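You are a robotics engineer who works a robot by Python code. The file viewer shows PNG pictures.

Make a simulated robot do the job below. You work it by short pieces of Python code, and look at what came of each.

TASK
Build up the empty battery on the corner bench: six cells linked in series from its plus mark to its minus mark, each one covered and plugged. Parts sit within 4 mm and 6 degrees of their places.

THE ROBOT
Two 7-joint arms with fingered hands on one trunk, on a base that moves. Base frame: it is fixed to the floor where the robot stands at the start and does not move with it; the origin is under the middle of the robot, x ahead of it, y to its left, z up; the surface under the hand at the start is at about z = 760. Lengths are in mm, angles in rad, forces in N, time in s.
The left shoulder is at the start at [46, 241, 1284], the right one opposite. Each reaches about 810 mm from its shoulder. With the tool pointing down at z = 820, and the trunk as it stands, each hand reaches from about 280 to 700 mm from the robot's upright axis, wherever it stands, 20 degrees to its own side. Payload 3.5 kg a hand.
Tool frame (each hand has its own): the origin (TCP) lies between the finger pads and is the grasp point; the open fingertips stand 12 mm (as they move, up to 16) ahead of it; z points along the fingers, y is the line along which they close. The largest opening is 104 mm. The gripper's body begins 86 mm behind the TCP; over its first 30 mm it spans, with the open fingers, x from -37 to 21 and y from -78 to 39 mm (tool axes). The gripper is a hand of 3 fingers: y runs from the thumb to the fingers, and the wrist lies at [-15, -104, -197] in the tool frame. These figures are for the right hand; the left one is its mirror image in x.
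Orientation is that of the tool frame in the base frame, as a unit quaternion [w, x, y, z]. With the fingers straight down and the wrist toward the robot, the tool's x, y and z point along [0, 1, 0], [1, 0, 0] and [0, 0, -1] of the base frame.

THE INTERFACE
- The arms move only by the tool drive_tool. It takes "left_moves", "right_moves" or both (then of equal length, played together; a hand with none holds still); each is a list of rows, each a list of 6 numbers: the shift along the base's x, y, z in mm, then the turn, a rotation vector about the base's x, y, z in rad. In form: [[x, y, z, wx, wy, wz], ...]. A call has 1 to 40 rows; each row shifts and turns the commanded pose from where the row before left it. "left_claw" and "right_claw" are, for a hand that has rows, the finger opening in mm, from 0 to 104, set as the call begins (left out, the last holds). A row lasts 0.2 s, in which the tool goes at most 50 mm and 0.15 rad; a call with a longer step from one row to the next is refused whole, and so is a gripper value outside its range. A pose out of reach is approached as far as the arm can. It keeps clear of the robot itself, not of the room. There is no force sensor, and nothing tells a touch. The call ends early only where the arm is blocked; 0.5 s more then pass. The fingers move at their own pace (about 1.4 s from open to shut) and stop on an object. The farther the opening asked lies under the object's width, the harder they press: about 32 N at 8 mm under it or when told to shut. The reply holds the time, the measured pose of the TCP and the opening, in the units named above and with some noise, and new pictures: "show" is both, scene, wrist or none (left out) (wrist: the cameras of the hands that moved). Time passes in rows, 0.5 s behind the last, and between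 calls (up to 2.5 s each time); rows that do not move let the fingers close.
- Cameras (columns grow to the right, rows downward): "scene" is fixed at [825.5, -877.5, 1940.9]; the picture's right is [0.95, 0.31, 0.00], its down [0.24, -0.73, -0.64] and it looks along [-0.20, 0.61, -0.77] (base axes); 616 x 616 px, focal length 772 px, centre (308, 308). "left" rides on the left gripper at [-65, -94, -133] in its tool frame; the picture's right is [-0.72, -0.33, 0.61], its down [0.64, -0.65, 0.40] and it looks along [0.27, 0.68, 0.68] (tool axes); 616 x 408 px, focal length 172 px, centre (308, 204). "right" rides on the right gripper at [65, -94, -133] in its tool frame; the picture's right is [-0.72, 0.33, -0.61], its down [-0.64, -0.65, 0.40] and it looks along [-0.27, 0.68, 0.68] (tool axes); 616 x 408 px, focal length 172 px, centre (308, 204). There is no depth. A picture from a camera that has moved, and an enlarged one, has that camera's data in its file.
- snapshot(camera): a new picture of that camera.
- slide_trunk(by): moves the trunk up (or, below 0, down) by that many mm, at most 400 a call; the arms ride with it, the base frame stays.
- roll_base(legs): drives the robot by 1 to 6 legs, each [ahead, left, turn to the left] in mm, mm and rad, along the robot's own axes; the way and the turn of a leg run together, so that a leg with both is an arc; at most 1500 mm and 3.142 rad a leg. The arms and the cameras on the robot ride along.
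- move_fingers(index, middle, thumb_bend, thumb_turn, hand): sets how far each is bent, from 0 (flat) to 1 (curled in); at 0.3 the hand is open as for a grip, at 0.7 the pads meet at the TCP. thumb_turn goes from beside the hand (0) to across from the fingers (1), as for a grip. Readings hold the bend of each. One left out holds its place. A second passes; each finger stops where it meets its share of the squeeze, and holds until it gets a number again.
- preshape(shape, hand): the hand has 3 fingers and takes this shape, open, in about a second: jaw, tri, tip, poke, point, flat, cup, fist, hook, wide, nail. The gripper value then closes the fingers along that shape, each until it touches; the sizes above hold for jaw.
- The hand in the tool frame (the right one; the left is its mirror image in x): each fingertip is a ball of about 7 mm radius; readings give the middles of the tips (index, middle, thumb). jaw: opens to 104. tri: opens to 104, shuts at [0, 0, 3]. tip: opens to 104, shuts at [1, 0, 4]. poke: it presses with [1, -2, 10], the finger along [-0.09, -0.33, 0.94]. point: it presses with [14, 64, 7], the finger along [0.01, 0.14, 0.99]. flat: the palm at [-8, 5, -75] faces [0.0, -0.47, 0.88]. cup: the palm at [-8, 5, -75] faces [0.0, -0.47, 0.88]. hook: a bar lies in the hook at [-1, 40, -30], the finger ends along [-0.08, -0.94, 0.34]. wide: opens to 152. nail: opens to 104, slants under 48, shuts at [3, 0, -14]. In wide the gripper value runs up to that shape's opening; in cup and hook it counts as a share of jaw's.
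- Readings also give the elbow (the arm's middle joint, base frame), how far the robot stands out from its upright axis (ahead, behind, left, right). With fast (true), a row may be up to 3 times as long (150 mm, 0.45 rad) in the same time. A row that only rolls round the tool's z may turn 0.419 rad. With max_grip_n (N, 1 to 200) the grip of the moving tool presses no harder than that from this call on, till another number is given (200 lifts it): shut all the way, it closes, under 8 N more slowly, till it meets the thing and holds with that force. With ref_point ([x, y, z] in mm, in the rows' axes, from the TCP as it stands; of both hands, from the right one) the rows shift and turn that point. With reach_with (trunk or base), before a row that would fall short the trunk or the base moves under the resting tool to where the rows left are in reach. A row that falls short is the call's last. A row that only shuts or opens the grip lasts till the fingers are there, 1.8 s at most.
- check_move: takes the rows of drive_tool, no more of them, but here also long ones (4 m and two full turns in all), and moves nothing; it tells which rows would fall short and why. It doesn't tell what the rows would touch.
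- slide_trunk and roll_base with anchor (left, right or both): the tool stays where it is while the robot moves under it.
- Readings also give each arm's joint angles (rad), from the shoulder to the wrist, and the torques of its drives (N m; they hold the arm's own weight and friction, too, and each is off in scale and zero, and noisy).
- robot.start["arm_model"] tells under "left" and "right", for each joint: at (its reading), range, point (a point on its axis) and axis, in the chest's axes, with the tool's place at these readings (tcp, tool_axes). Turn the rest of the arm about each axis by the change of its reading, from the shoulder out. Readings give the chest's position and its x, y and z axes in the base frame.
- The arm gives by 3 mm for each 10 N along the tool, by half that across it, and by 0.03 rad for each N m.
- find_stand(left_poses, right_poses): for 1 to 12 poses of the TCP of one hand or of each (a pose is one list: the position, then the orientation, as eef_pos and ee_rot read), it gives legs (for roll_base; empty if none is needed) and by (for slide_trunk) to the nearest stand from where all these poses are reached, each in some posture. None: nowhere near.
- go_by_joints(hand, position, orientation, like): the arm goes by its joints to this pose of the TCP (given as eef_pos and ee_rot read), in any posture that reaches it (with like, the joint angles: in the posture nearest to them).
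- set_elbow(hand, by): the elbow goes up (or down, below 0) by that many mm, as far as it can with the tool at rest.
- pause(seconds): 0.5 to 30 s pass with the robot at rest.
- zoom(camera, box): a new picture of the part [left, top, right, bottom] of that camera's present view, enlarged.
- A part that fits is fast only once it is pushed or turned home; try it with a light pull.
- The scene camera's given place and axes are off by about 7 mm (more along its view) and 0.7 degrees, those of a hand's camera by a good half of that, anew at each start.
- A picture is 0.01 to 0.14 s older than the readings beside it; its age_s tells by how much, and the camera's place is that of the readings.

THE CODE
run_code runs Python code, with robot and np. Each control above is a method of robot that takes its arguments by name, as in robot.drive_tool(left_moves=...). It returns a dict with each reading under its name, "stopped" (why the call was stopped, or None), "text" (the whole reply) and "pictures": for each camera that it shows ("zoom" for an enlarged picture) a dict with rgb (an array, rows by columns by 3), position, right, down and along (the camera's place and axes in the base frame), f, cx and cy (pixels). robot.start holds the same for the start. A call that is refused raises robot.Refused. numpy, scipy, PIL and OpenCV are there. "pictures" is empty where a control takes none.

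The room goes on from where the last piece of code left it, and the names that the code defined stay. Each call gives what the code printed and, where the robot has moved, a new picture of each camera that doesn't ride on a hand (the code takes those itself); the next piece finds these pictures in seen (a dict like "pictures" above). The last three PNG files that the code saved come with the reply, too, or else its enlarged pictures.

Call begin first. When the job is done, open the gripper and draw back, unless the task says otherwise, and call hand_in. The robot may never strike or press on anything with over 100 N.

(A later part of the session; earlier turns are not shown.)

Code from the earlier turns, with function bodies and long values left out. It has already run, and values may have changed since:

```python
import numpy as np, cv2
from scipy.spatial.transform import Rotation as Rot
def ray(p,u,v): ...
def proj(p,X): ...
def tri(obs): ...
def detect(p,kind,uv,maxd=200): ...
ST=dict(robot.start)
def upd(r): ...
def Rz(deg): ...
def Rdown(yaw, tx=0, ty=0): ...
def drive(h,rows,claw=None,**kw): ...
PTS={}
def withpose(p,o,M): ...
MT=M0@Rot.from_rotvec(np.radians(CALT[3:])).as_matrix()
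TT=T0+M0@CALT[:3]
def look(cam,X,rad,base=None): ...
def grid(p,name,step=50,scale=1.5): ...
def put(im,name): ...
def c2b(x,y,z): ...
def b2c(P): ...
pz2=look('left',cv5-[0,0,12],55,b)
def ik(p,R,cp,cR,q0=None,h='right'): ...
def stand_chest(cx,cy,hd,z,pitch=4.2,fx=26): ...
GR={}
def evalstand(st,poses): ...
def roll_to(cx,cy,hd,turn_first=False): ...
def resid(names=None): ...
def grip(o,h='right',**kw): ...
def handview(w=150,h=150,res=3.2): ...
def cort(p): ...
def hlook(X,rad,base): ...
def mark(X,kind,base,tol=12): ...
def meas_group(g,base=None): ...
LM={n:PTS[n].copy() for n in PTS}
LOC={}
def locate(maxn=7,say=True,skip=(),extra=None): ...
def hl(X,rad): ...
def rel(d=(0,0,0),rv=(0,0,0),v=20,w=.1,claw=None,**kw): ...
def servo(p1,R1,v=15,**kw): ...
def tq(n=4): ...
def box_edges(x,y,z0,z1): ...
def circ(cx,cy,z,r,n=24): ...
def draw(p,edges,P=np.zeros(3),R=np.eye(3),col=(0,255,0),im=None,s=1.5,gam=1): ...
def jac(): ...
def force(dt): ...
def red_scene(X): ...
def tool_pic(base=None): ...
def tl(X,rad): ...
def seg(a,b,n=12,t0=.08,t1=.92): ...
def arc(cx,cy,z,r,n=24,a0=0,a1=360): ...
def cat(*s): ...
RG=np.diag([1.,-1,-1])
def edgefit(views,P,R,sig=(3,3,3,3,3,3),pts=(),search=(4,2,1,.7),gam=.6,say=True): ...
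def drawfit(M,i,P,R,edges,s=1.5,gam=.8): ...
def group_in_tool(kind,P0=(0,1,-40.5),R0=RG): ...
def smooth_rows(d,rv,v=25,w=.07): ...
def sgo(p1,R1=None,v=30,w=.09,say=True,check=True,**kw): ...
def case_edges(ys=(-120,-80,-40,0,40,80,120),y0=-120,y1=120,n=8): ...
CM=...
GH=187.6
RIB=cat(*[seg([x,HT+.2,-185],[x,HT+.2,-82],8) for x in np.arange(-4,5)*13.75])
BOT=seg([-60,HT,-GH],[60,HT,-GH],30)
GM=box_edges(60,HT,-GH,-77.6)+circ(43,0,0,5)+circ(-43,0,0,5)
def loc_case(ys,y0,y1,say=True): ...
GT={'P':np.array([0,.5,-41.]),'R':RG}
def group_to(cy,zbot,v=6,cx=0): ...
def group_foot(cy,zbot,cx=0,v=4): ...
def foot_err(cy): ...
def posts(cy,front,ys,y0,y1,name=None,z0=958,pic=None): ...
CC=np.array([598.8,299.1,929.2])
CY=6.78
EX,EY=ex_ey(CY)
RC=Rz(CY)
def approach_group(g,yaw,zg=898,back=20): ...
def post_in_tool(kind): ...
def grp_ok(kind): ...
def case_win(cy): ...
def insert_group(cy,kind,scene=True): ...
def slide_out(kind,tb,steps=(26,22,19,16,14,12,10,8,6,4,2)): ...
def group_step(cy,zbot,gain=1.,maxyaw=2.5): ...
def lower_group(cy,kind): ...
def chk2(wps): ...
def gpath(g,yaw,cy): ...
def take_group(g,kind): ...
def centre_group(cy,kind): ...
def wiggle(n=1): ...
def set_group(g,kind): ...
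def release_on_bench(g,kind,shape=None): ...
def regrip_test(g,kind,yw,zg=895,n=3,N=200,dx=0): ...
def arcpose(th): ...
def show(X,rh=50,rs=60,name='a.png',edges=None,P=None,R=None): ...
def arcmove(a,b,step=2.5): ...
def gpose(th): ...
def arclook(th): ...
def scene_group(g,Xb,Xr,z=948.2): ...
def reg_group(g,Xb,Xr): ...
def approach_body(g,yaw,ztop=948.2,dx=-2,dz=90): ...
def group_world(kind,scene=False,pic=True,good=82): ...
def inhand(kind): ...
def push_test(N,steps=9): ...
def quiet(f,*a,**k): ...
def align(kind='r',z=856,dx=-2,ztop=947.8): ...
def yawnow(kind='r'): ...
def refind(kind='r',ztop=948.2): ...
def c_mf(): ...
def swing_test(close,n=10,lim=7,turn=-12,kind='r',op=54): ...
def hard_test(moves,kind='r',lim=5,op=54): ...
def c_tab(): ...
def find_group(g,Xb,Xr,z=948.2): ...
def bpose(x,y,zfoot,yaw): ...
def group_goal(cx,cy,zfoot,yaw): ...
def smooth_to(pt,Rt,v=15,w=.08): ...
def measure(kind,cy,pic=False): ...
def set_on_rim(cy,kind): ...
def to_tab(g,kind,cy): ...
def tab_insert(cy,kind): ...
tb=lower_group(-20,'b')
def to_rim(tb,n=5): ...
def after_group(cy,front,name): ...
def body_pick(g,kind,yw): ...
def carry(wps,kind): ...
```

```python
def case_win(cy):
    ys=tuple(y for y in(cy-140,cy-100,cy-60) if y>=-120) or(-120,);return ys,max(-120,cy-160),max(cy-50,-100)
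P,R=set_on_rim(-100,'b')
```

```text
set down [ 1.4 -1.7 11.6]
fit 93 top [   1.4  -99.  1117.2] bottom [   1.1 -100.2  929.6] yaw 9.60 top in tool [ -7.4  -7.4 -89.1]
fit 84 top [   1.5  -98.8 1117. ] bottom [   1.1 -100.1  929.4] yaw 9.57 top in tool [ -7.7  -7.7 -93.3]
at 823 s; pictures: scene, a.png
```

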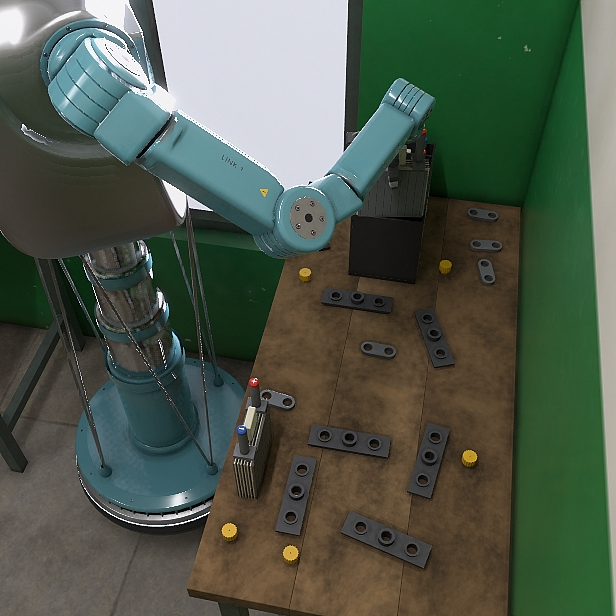

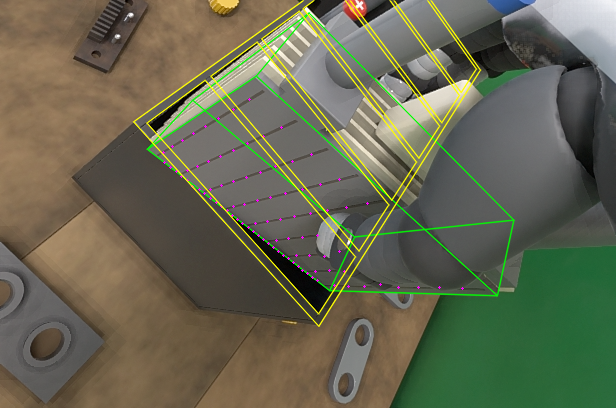

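```python
def tab_insert(cy,kind,N=25):
    P,R=GT['Pw'],GT['Rw'];yaw=np.degrees(np.arctan2(-R[1,0],-R[0,0]))-CY;d=c2b(0,cy+2.5,0)-(P+R@[0,0,-GH]);d[2]=0
    grip(0,max_grip_n=N)
    drive('right',[[0,0,3.2,0,0,0]]*3+smooth_rows(d,[0,0,np.radians(-yaw)],10,.04))
    for i in range(5):
        try:
            loc_case(*case_win(cy),False);group_world(kind,pic=False);m=foot_err(cy)
            ih=np.degrees(Rot.from_matrix(GT['R']@RG.T).as_rotvec());print('   in hand',ih,'t',ST['t'])
            assert abs(ih[2])<7 and GT['P'][2]<-46
        except Exception as e:
            rel([0,0,-11],v=6);raise
        if m>.7: return True
        P,R=GT['Pw'],GT['Rw'];B=P+R@[0,0,-GH];yaw=np.degrees(np.arctan2(-R[1,0],-R[0,0]))-CY
        drive('right',smooth_rows(c2b(0,cy,935)-B,[0,0,-np.radians(yaw)],3,.015))
    rel([0,0,-9],v=6);raise Exception('not centred')
def lower_group(cy,kind):
    tf=np.array(ST['right_joint torques']);P,R=GT['Pw'],GT['Rw'];B=P+R@[0,0,-GH];z0=LOC['p'][2];dz=B[2]-921
    rel([0,0,-dz],v=4);f=force(np.array(ST['right_joint torques'])-tf);print('entry',f)
    if f[2]>4.5: rel([0,0,dz],v=3);raise Exception('caught on the rim')
    d=c2b(0,cy,0)-(P+R@[0,0,-160]);d[2]=0;tgt=LOC['p']+d
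    rel(d+[0,0,-60],v=10);f=force(np.array(ST['right_joint torques'])-tf);print(f);assert f[2]<6
    rel([0,0,946-(z0-dz-60)],v=10);locate();rel([*(tgt-LOC['p'])[:2],937-LOC['p'][2]],v=3);tb=tq(2);print(force(tb-tf));locate()
    return tb
to_tab('G1','b',-100);tab_insert(-100,'b');tb=lower_group(-100,'b');to_rim(tb,5)
pz,ps=show(c2b(0,-100,940),60,70)
```

```text
open 21.7 [[0.4, 18.0, 4.0], [-8.3, -4.9, -47.1], [-0.4, -20.0, 2.8]] [0.61, 0.93, 0.62, 1.0]
fit 101 top [   1.6  -99.1 1116.7] bottom [   1.3 -100.   929.2] yaw 9.58 top in tool [  1.    0.7 -52.5]
tab in tool [ 1.1  0.4 -2.5] [ 0.4  0.1 -0.1] [[0.1, 18.9, 4.4], [-8.3, -4.9, -47.1], [-0.4, -20.0, 2.8]]
open 8.3 [[0.1, 9.6, 4.6], [-8.9, -3.5, -52.3], [-0.1, -9.9, 1.8]] [0.68, 0.96, 0.67, 1.0]
fit 102 top [  -0.9  -95.5 1120.1] bottom [  2.7 -99.8 932.6] yaw 0.19 top in tool [  2.3   1.7 -51.2]
   margins x 0.3 y 1.6  z 931.1
   in hand [ 1.2 -1.  -0.5] t 838.1
fit 102 top [  -2.8  -95.  1127.1] bottom [ -3.7 -99.4 939.5] yaw 0.50 top in tool [  1.1   1.5 -51.2]
   margins x -0.8 y 0.8  z 938.9
   in hand [ 1.1  0.4 -0.8] t 839.0
fit 102 top [   0.1  -96.3 1123.3] bottom [   1.1 -100.6  935.8] yaw 0.00 top in tool [  1.7   1.5 -51.1]
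   margins x 1.9 y 1.4  z 935.1
   in hand [ 1.1 -0.2 -0.8] t 840.8
entry [ 0.2 -0.9  0.8]
[ 1.3 -1.1  1.4]
loc [  0.7 -98.7 943.6] vs reading [-0.3 -0.7 -1.1] marks C4b:0.0 C3r:0.2 C2b:0.1 PCy:0.1 C1r:0.2 C1b:0.1 PAy:0.6
[ 2.2 -1.2  0.4]
loc [  0.5 -98.  937.7] vs reading [-0.4 -1.4 -0.3] marks C4b:0.1 C3r:0.2 C2b:0.1 PCy:0.1 C1r:0.1 C1b:0.1 PAy:0.6
rim [-0.2 -0.   3.7]
loc [  0.8 -98.4 936. ] vs reading [ 0.3 -0.1 -0.5] marks C4b:0.1 C3r:0.2 C2b:0.1 PCy:0.1 C1r:0.2 C1b:0.1 PAy:0.6
at 850 s; pictures: scene, a.png
```

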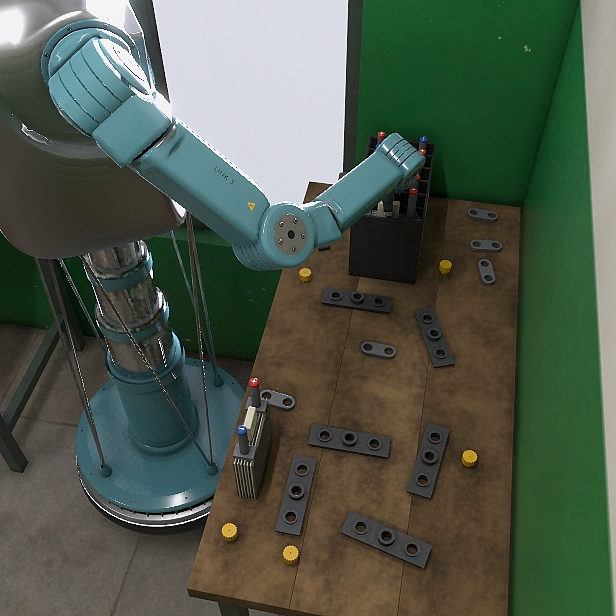

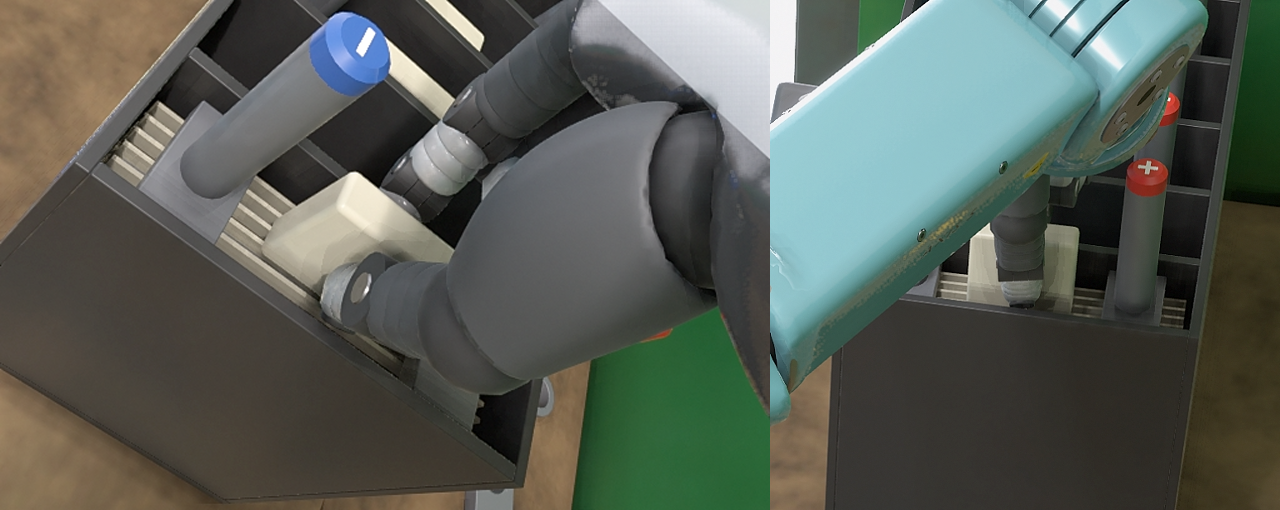

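```python
rel(-1.6*EY,v=1.5);to_rim(tb,5);slide_out('b',tb,steps=(19,16,14.5,13,12,11,9,6,3));after_group(-100,'b','C6')
```

```text
rim [1.3 1.7 4.8]
loc [  0.8 -99.4 933.4] vs reading [-0.4 -2.2 -0.6] marks C4b:0.1 C3r:0.2 C2b:0.1 PCy:0.1 C1r:0.1 C1b:0.1 PAy:0.7
19 [ 43.    7.4 -42.1] 7.2 [2.1 1.7 4.9]
16 [ 43.    8.1 -39.4] 6.6 [-2.2  0.   5. ]
14.5 [ 43.    9.8 -38.4] 7.8 [-1.8  1.   5.5]
13 [ 43.    9.7 -39.1] 8.2 [-2.   1.5  4.7]
12 [ 43.    9.  -39.5] 8.4 [-2.1  1.3  5.2]
11 [ 43.    9.8 -38. ] 8.2 [-1.2  1.2  5.2]
9 [ 43.   10.2 -36.6] 9.6 [-1.   1.1  5.1]
6 [ 43.    7.7 -36.1] 7.9 [-1.1  1.9  4.9]
3 [ 43.  112.   -1.1] 0.0 [-0.4  0.9 15.1]
at [  59.9 -230.  1030.9] err [-0.1  0.   0.9] open 9.9 elbow [-141. -549. 1176.]
open 47.5 [[5.8, 31.1, 4.0], [-11.5, 31.5, 3.9], [0.2, -30.5, 3.8]] [0.52, 0.52, 0.52, 1.0]
loc [  60.5 -231.6 1030.5] vs reading [ 0.9 -1.7 -0.3] marks C4b:0.2 C4r:0.4 C3r:0.2 C3b:0.5 C2b:0.2 C2r:0.4 PCy:0.1
b [ -42.9 -100.4  954.8] one view
r [ 43.5 -98.5 954.4] [0.2, 0.2]
at 868 s; pictures: scene, a.png
```

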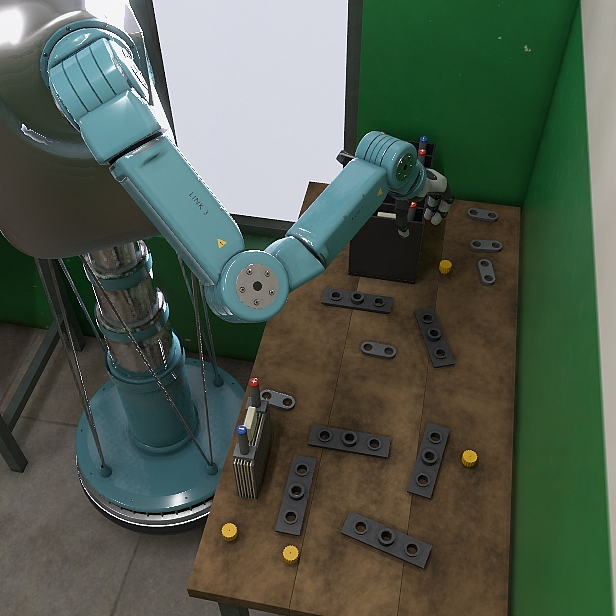

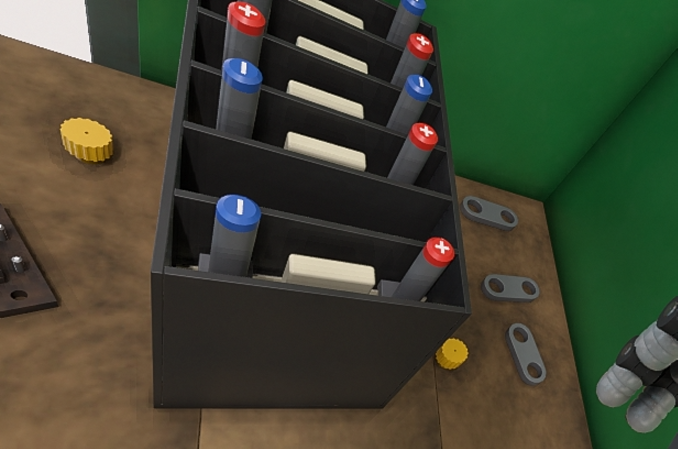

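```python
sgo(c2b(0,-480,1030),Rdown(CY+20),v=35);sgo(c2b(-110,-580,1000),Rdown(CY+2),v=25);print(ST['right_joint angles'])
find_group('G4',PTS['G4b'],PTS['G4r']);yw=GR['G4'][1]-90
approach_body('G4',yw,dx=-1,dz=92);group_world('r',good=78);print(ST['right_joint angles'])
chk2([bpose(-140,-582,805,2),bpose(0,-480,810,45),bpose(0,-330,850,80),bpose(0,-290,970,95),bpose(0,-60,970,100),bpose(0,-60,929,100)])
```

```text
at [   0.6 -481.2 1030.4] err [ 0.7 -1.2  0.4] open 47.7 elbow [-303. -710. 1238.]
at [-110.1 -578.5  999.4] err [-0.2  1.5 -0.6] open 47.7 elbow [-492. -644. 1214.]
[-0.972, 0.204, 0.784, 2.381, 0.588, -0.965, 0.251]
b [array([-147.6, -626.9,  948.2]), array([-147.6, -627. ,  948.2])]
r [array([-149.2, -540. ,  948.2]), array([-150.4, -541.3,  948.2])]
G4 [-148.7 -583.8  948.2] axis 91.4559634884575 len 86.36599387138715
at [-149.  -582.8  993. ] err [-0.3 -0.  -0.2] open 47.7 elbow [-527. -630. 1233.]
loc [-149.7 -583.8  994.1] vs reading [-0.5 -1.1  1.1] marks G4r:0.1 PEy:0.1 PDy:0.1
loc [-148.  -582.7  923.1] vs reading [ 0.2 -1.2  0.9] marks G4r:0.2 PEy:0.1 PDy:0.1
err [ 0.8  0.2 -0.1]
loc [-148.6 -582.6  856.6] vs reading [-0.2 -1.2  1. ] marks G4r:0.1 PEy:0.1 PDy:0.0
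err [0.2 0.2 0.4]
fit 85 top [-148.9 -583.6  948.5] bottom [-149.3 -583.9  760.9] yaw -88.15 top in tool [ -0.8   0.3 -91.8]
[-0.876, 0.07, 0.548, 1.941, 0.473, -0.527, 0.052]
10 every row is in reach
at 878 s; pictures: scene, a.png
```

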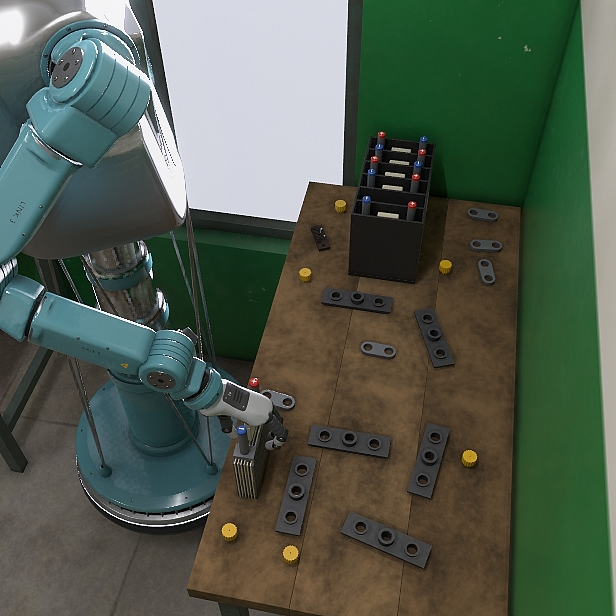

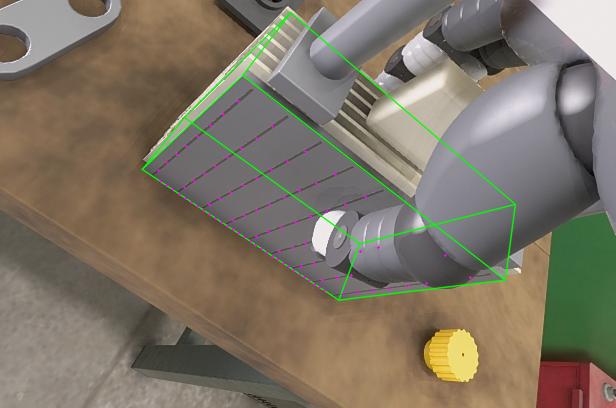

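```python
def carry_flat(wps,kind):
    for cx,cy,zf,yaw in wps:
        Rt=Rdown(CY+90+yaw);pt=c2b(cx,cy,zf)-Rt@(GT['P']+GT['R']@[0,0,-GH]);smooth_to(pt,Rt,v=25,w=.11);a,zf=inhand(kind);assert abs(a[2])<8 and GT['P'][2]<-82
LM.pop('G4r');LM.pop('G4b')
grip(42);c_mf();rel([0,0,14],v=5);a,zf=inhand('r');upd(robot.pause(seconds=1));a2,zf=inhand('r')
if abs(a2[2])>5 or abs(a2[2]-a[2])>1.5 or zf<765:
    rel([0,0,-15],v=5);grip(50);raise Exception('unsteady')
carry_flat([(-145,-583,800,-88),(0,-410,810,-35),(0,-290,972,5),(0,-62,970,9)],'r')
smooth_to(*group_goal(0,-60,962,9),v=8);P,R=measure('r',-60,True)
```

```text
open 40.9 [[6.2, 26.7, 4.5], [-11.1, 26.7, 2.5], [-0.3, -26.8, 3.2]] [0.55, 0.55, 0.54, 1.0]
27.1 [[9.1, 20.3, 3.9], [-11.0, 20.3, 2.7], [2.2, -22.1, 5.3]] [0.6, 0.6, 0.65, 1.0]
t 881 top z in tool -89.9 roll/pitch/yaw [-1.4  1.2 -0.2] foot z 772.8 27.4 [[9.3, 19.6, 3.9], [-11.0, 20.3, 2.7], [2.2, -22.1, 5.3]]
t 882 top z in tool -89.9 roll/pitch/yaw [-1.2  1.2 -0.1] foot z 772.2 27.4 [[9.3, 19.6, 3.9], [-11.0, 20.3, 2.7], [2.2, -22.1, 5.3]]
t 883 top z in tool -89.8 roll/pitch/yaw [-1.3  1.7 -0.1] foot z 800.6 27.4 [[9.3, 19.6, 3.9], [-11.0, 20.3, 2.7], [2.2, -22.1, 5.3]]
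t 887 top z in tool -89.2 roll/pitch/yaw [-1.3  1.6  0.1] foot z 807.9 27.4 [[9.3, 19.6, 3.9], [-11.2, 19.0, 3.3], [2.2, -22.1, 5.3]]
t 890 top z in tool -88.8 roll/pitch/yaw [-1.3  1.6  0.4] foot z 971.9 27.3 [[9.3, 19.6, 3.9], [-11.2, 19.0, 3.3], [2.2, -22.1, 5.3]]
t 893 top z in tool -88.5 roll/pitch/yaw [-1.4  2.1  0.4] foot z 970.0 27.4 [[9.3, 19.6, 3.9], [-11.2, 19.0, 3.3], [2.2, -22.1, 5.3]]
fit 95 top [   1.5  -60.2 1149.5] bottom [ -0.2 -60.5 961.9] yaw 8.78 top in tool [ -4.5  -3.7 -88.4]
at 894 s; pictures: scene, a.png
```

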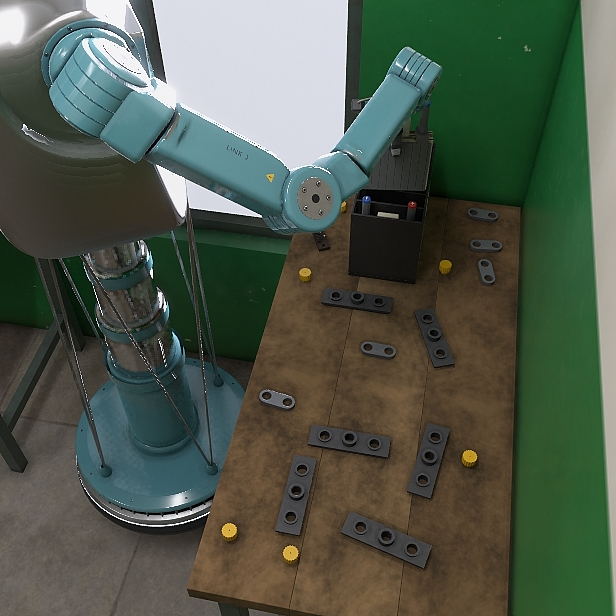

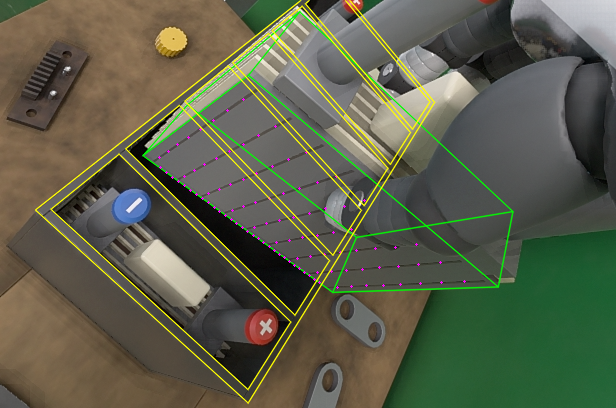

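```python
NMIN=[60]
def group_world(kind,scene=False,pic=True,good=82):
    Pw,Rw=LOC['p']+LOC['R']@GT['P'],LOC['R']@GT['R']
    X=Pw+Rw@[43,0,0];p1=hl(X,25);uv=detect(p1,kind,proj(p1,X),250)
    if uv is None: raise Exception('post not seen')
    pts=[(p1,np.array([43.,0,0]),uv)]
    p2=hl(Pw+Rw@[0,10,-135],82);V=[(p2,RIB,'v'),(p2,BOT)];best=None
    for dr in[(0,0,0),(2,0,0),(-2,0,0),(0,2,0),(0,-2,0),(2,2,2),(2,-2,2),(-2,2,-2),(-2,-2,-2),(3,0,3),(-3,0,3),(3,0,-3),(4,-2,3),(-4,2,3)]:
        R=Rw@Rot.from_rotvec(np.radians(dr)).as_matrix();c=np.array([0,0,GT['P'][2]-3]);P=Pw+Rw@c-R@c
        for rep in range(3):
            P,R,x,M=edgefit(V,P,R,sig=(2,2,2,2,2,2),pts=pts,search=(4,2.5,1.5,.8) if rep==0 else(3,1.2),say=False)
            n=sum((abs(((proj(p,P+X@R.T)-m)*nn).sum(1)/sc)<.25).sum() for p,X,m,nn,sc in M)
            if n>=good and rep: break
        if best is None or n>best[0]: best=(n,P,R,M)
        if n>=good: break
    n,P,R,M=best
    if pic: put(draw(p2,CM,CC,RC,im=drawfit(M,0,P,R,GM,s=1.),s=1.,col=(255,255,0)),'a.png')
    if n<NMIN[0]: raise Exception('poor fit %d'%n)
    GT.update(P=LOC['R'].T@(P-LOC['p']),R=LOC['R'].T@R,Pw=P,Rw=R)
    print('fit',n,'top',b2c(P),'bottom',b2c(P+R@[0,0,-GH]),'yaw %.2f'%(np.degrees(np.arctan2(-R[1,0],-R[0,0]))-CY),'top in tool',GT['P'])
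    return P,R
smooth_to(*group_goal(0,-60,937,9.5),v=8);measure('r',-60);P,R=set_on_rim(-60,'r')
```

```text
fit 94 top [   0.3  -60.2 1124.3] bottom [ -0.2 -61.1 936.7] yaw 9.42 top in tool [ -4.6  -3.6 -88.2]
set down [ 0.7 -1.5 10.1]
fit 95 top [   0.2  -58.2 1116.9] bottom [  0.1 -59.6 929.3] yaw 9.35 top in tool [ -4.8  -3.2 -88.8]
fit 81 top [   0.4  -58.5 1117. ] bottom [  0.1 -59.5 929.4] yaw 9.39 top in tool [ -5.8  -3.5 -92.9]
at 901 s; pictures: scene, a.png
```

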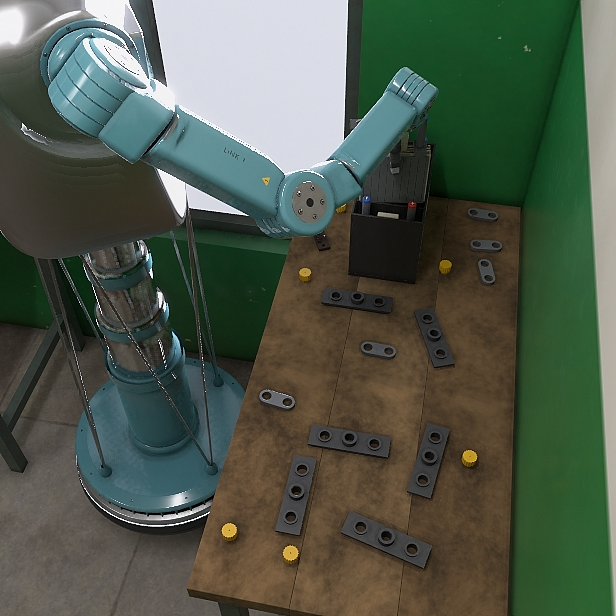

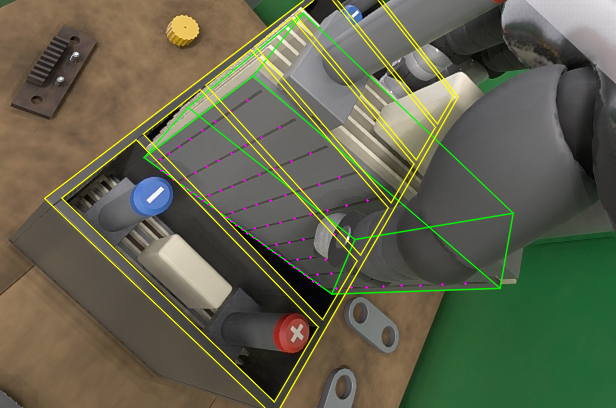

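```python
to_tab('G4','r',-60);tab_insert(-60,'r');tb=lower_group(-60,'r');c=b2c(LOC['p']);rel((-60-c[1])*EY,v=1.5);to_rim(tb,6)
pz,ps=show(c2b(0,-60,940),60,70)
```

```text
open 21.4 [[-0.7, 17.5, 3.9], [-9.5, -3.9, -46.5], [1.0, -17.9, 3.2]] [0.62, 0.93, 0.62, 1.0]
fit 102 top [   0.   -58.5 1117.2] bottom [ -0.1 -59.6 929.6] yaw 9.41 top in tool [  0.2  -0.1 -53.7]
tab in tool [-0.1 -0.2 -3.7] [ 0.1 -0.4  0.2] [[0.0, 18.7, 3.1], [-8.8, -3.6, -46.8], [0.1, -20.2, 3.1]]
open 8.5 [[1.5, 10.1, 3.5], [-9.3, -3.2, -52.4], [0.6, -9.7, 1.9]] [0.68, 0.96, 0.67, 1.0]
fit 102 top [   1.3  -54.7 1124.6] bottom [  1.8 -58.9 937. ] yaw -0.55 top in tool [  0.7   1.1 -51.8]
   margins x 1.1 y 0.3  z 936.5
   in hand [ 0.9 -0.4  0.6] t 917.2
fit 102 top [  -1.3  -56.6 1122.6] bottom [ -3.2 -59.4 935. ] yaw 0.06 top in tool [  0.    0.6 -51.8]
   margins x -0.2 y 1.3  z 934.1
   in hand [0.4 0.3 0.5] t 918.7
fit 102 top [   2.1  -57.3 1122.9] bottom [  1.5 -61.2 935.3] yaw 0.03 top in tool [  0.4   1.  -51.8]
   margins x 1.5 y 0.8  z 934.8
   in hand [ 0.8 -0.1  0.5] t 919.6
entry [ 0.1  1.  -1.3]
[ 1.4  1.  -0.5]
loc [ -0.1 -58.2 945.2] vs reading [-0.  -0.5 -0.7] marks C6b:0.1 C6r:0.5 C4b:0.2 C3r:0.2 C2b:0.0 C1r:0.1 PCy:0.1
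[ 2.2  1.6 -1.2]
loc [  1.  -58.5 937.2] vs reading [-0.7 -1.9 -0.6] marks C6b:0.1 C6r:0.5 C4b:0.2 C3r:0.2 C2b:0.0 C1r:0.1 PCy:0.1
rim [-0.5 -0.1  4. ]
loc [  1.8 -59.4 933.7] vs reading [-0.1 -1.8  0.2] marks C6b:0.1 C6r:0.4 C4b:0.1 C3r:0.2 C2b:0.1 C1r:0.1 PCy:0.2
at 932 s; pictures: scene, a.png
```

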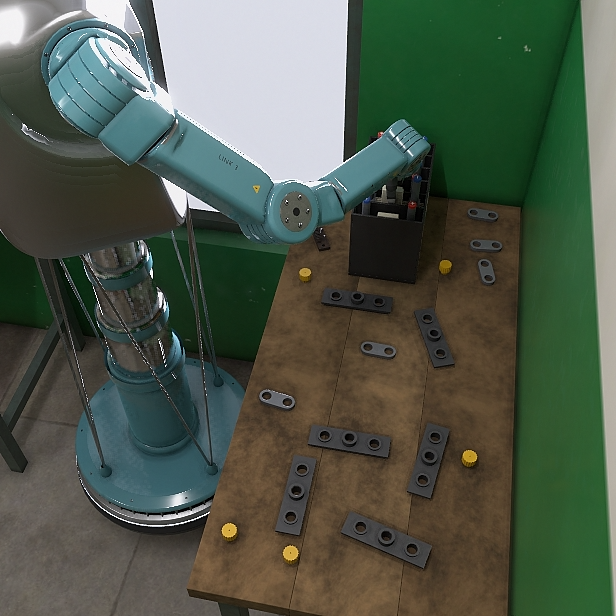

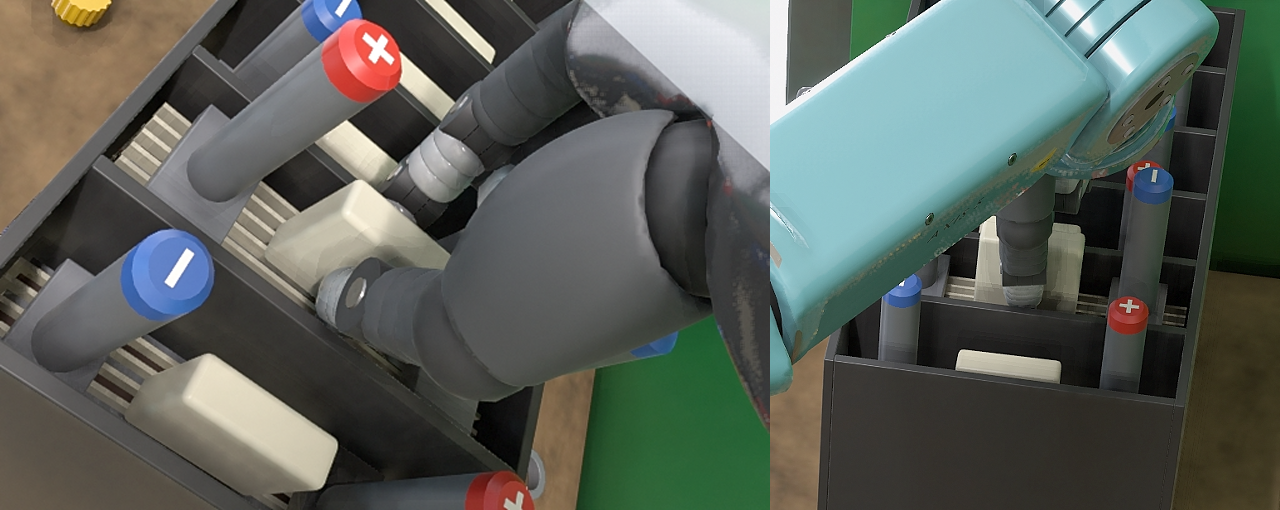

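```python
rel(-1.3*EX,v=1.5);slide_out('r',tb,steps=(19,16,14,12,10,8,6,4,2));after_group(-60,'r','C5')
CELLY={1:100,2:60,3:20,4:-20,5:-60,6:-100}
def survey(views,names):
    obs={n:[] for n in names}
    for P_,yw in views:
        sgo(P_,Rdown(CY+yw),v=40,w=.12,say=False);locate(say=False,skip=tuple(names));
        ph=hl(c2b(0,0,930),125);P,R,x,M=edgefit([(ph,case_edges())],CC,RC,sig=(1,1,1,.04,.04,.06),search=(2,1,.7))
        dR=RC@R.T;o=CC+dR@(LOC['o']-P);Mm=dR@LOC['M'];Rt=Mm@MT.T;LOC.update(o=o,M=Mm,R=Rt,p=o-Rt@TT,b=withpose(LOC['b'],o,Mm))
        for n in names:
            X=LM[n];p=hl(X,22);z=(X-p['position'])@p['along'];uv=detect(p,n[-1],proj(p,X),8*p['f']/z)
            if uv is not None and np.linalg.norm(np.cross(X-LOC['o'],ray(p,*uv)[1]))<2: obs[n].append((p,*uv))
    return obs
names=['C%d%s'%(i,k) for i in range(1,7) for k in 'rb']
ob=survey([(c2b(70,-150,1050),45),(c2b(150,-40,1050),40),(c2b(-20,-100,1060),20)],names)
sgo(c2b(100,-480,1050),Rdown(CY+30),v=40,w=.12)
for n in names:
    p=look('scene',LM[n],25);uv=detect(p,n[-1],proj(p,LM[n]),25)
    if uv is not None: ob[n].append((p,*uv))
    X,e=tri(ob[n]);print(n,b2c(X),e)
grid(look('scene',c2b(0,0,930),110),'a.png',scale=1.3)
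```

```text
19 [ 43.   -0.1 -52.1] 7.2 [1.6 1.  2.6]
16 [ 43.    1.5 -50.2] 7.5 [1.4 0.1 3.5]
14 [ 43.   -0.2 -51.5] 8.2 [-0.1 -0.4  4.5]
12 [ 43.   -0.4 -51.7] 9.0 [-0.1  0.4  4.6]
10 [ 43.    1.1 -50. ] 8.0 [ 0.2 -0.3  6.1]
8 [ 43.    0.3 -49.8] 7.7 [-0.2 -0.4  5.4]
6 [ 43.    0.7 -48.5] 7.7 [0.5 0.5 5.1]
4 [ 43.   -0.2 -47.2] 7.6 [0.1 0.1 5.6]
2 [ 43.   93.3 -13.9] 0.0 [ 0.1 -0.6 14.5]
at [  58.9 -189.4 1028.9] err [-1.2  0.5 -1.1] open 12.7 elbow [-145. -509. 1159.]
open 47.6 [[6.2, 30.3, 3.8], [-11.0, 30.6, 3.3], [0.2, -31.5, 3.0]] [0.52, 0.52, 0.51, 1.0]
loc [  58.6 -190.7 1029.2] vs reading [ 0.  -1.5  0.4] marks C6b:0.1 C6r:0.1 C4b:0.2 C4r:0.2 C3r:0.1 C3b:0.4 C2b:0.2
r [-44.9 -60.7 954.8] one view
b [ 40.9 -59.8 955.9] [0.1, 0.1]
fit x [0.05, -0.04, 0.1, -0.03, -0.0, 0.08] inliers 193/232 med 0.17
fit x [-0.1, -0.32, 0.25, -0.01, 0.0, 0.01] inliers 132/232 med 0.18
fit x [0.4, -0.43, -0.44, -0.01, 0.01, -0.0] inliers 199/232 med 0.14
at [  99.8 -479.9 1048. ] err [-0.2  0.  -2. ] open 48.1 elbow [-217. -694. 1256.]
C1r [-42.8 100.4 955.5] [0.1, 0.1, 0.2]
C1b [ 43.2 100.5 955.7] [0.1, 0.2, 0.1, 0.3]
C2r [ 44.4  59.  955.8] [0.1, 0.1, 0.1, 0.2]
C2b [-41.5  59.1 955.6] [0.1, 0.1, 0.1]
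C3r [-45.2  19.2 955.6] [0.1, 0.0, 0.1]
C3b [ 40.7  20.  955.8] [0.1, 0.1, 0.0, 0.2]
C4r [ 40.8 -19.4 955.8] [0.1, 0.0, 0.1, 0.1]
C4b [-45.1 -20.8 955.7] [0.1, 0.0, 0.0]
C5r [-44.9 -61.  955.7] [0.1, 0.0, 0.0]
C5b [ 41.  -59.4 955.8] [0.1, 0.0, 0.0, 0.1]
C6r [ 43.  -99.2 955.9] [0.1, 0.1, 0.1, 0.1]
C6b [ -42.9 -100.6  955.8] [0.0, 0.0, 0.0]
at 956 s; pictures: scene, a.png
```

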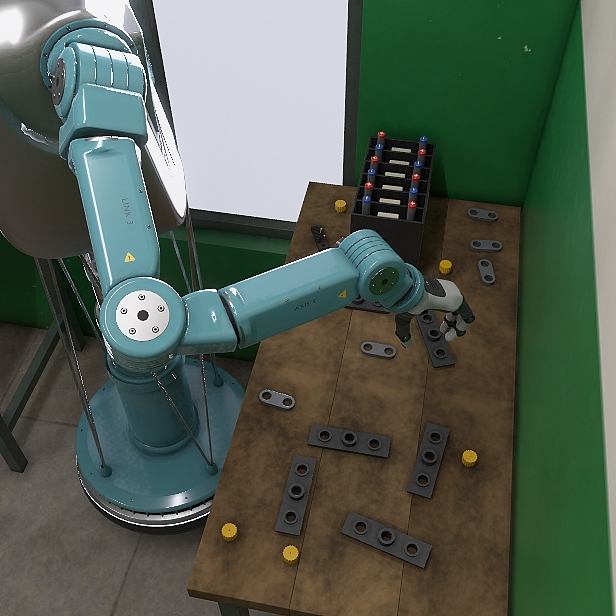

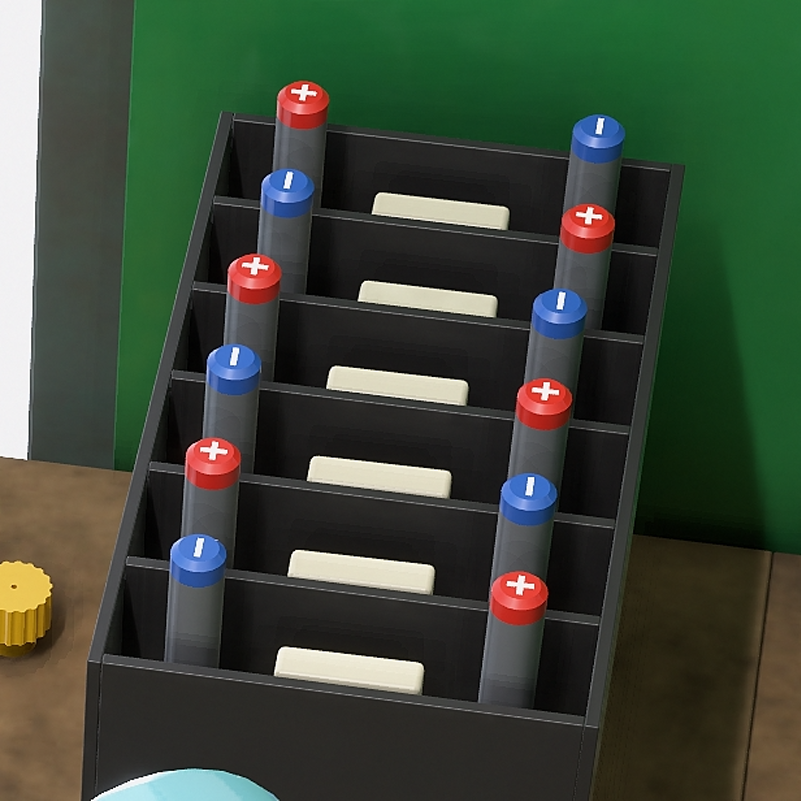

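```python
for n in names:
    LM[n]=tri(ob[n])[0];LM[n][2]=955.75
r=upd(robot.slide_trunk(by=-90));print(r['chest position'],b2c(r['right_eef_pos']))
sgo(c2b(60,-330,1000),Rdown(CY+45),v=40)
def rectE(x,y,z,n=(16,6)): return cat(seg([-x,-y,z],[x,-y,z],n[0]),seg([x,-y,z],[x,y,z],n[1]),seg([x,y,z],[-x,y,z],n[0]),seg([-x,y,z],[-x,-y,z],n[1]))
CP=dict(L=69,W=19.5,h1=12,h2=4,R1=13,r1=8.5,R2=11.75,r2=8.5)
def cover_model(c=CP):
    E=cat(rectE(c['L'],c['W'],0),arc(0,0,c['h1'],c['R1']),*[arc(s*43,0,c['h2'],r) for s in(1,-1) for r in(c['R2'],c['r2'])])
    D=box_edges(c['L'],c['W'],0,0)[:4]+circ(0,0,c['h1'],c['R1'])+circ(0,0,c['h1'],c['r1'])+sum([circ(s*43,0,c['h2'],r) for s in(1,-1) for r in(c['R2'],c['r2'])],[])
    return E,D
CE,CD=cover_model()
COV={}
locate();ims=[]
for n,(x,y,a) in dict(A=(-39,-192,0),B=(120,-255,113),C=(0,-512,0),D=(136,-521,85),E=(-69,-627,90),F=(84,-674,-13)).items():
    P=c2b(x,y,770.5);R=Rz(CY+a);p=look('scene',P,75)
    P,R,xx,M=edgefit([(p,CE)],P,R,sig=(3,3,.01,.01,.01,3),search=(4,2.5,1.5,.8));COV[n]=(P,R);print(n,b2c(P),np.degrees(np.arctan2(R[1,0],R[0,0]))-CY)
    ims.append(drawfit(M,0,P,R,CD,s=.7))
put(np.vstack([np.hstack(ims[:3]),np.hstack(ims[3:])]),'a.png')
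P,R=COV['A'];put(draw(pz2,CD+box_edges(64,17,-10,-4),P,R,s=1.8,gam=.6),'b.png')
```

```text
[157.0, -5.6, 1297.7] [  99.8 -479.6  959.4]
at [  60.  -330.9  997.9] err [ 0.1 -0.9 -2.1] open 48.1 elbow [-160. -641. 1141.]
loc [  59.7 -331.3  998.2] vs reading [-0.2 -0.4  0.3] marks C6b:0.0 C6r:0.1 C5r:0.0 C5b:0.0 C4b:0.0 C4r:0.1 C3r:0.1
fit x [0.32, -1.62, -0.0, 0.0, -0.0, 0.31] inliers 108/164 med 0.07
A [ -38.7 -193.6  770.5] 0.3081148246442895
fit x [-1.1, 1.95, -0.0, -0.0, 0.0, -0.78] inliers 150/164 med 0.08
B [ 118.6 -256.8  770.5] 112.22223992025421
fit x [-0.93, 0.5, -0.0, 0.0, -0.0, 0.36] inliers 156/164 med 0.09
C [  -0.9 -511.5  770.5] 0.356365960086765
fit x [0.49, -0.18, 0.0, 0.0, 0.0, -3.27] inliers 159/164 med 0.10
D [ 136.2 -520.5  770.5] 81.72779312518773
fit x [1.25, 0.1, 0.0, 0.0, 0.0, -0.38] inliers 159/164 med 0.12
E [ -69.1 -625.8  770.5] 89.62194857432677
fit x [0.52, 0.23, 0.0, 0.0, -0.0, -0.52] inliers 161/164 med 0.08
F [  84.6 -673.9  770.5] -13.516749166635856
at 960 s; pictures: scene, a.png, b.png
```

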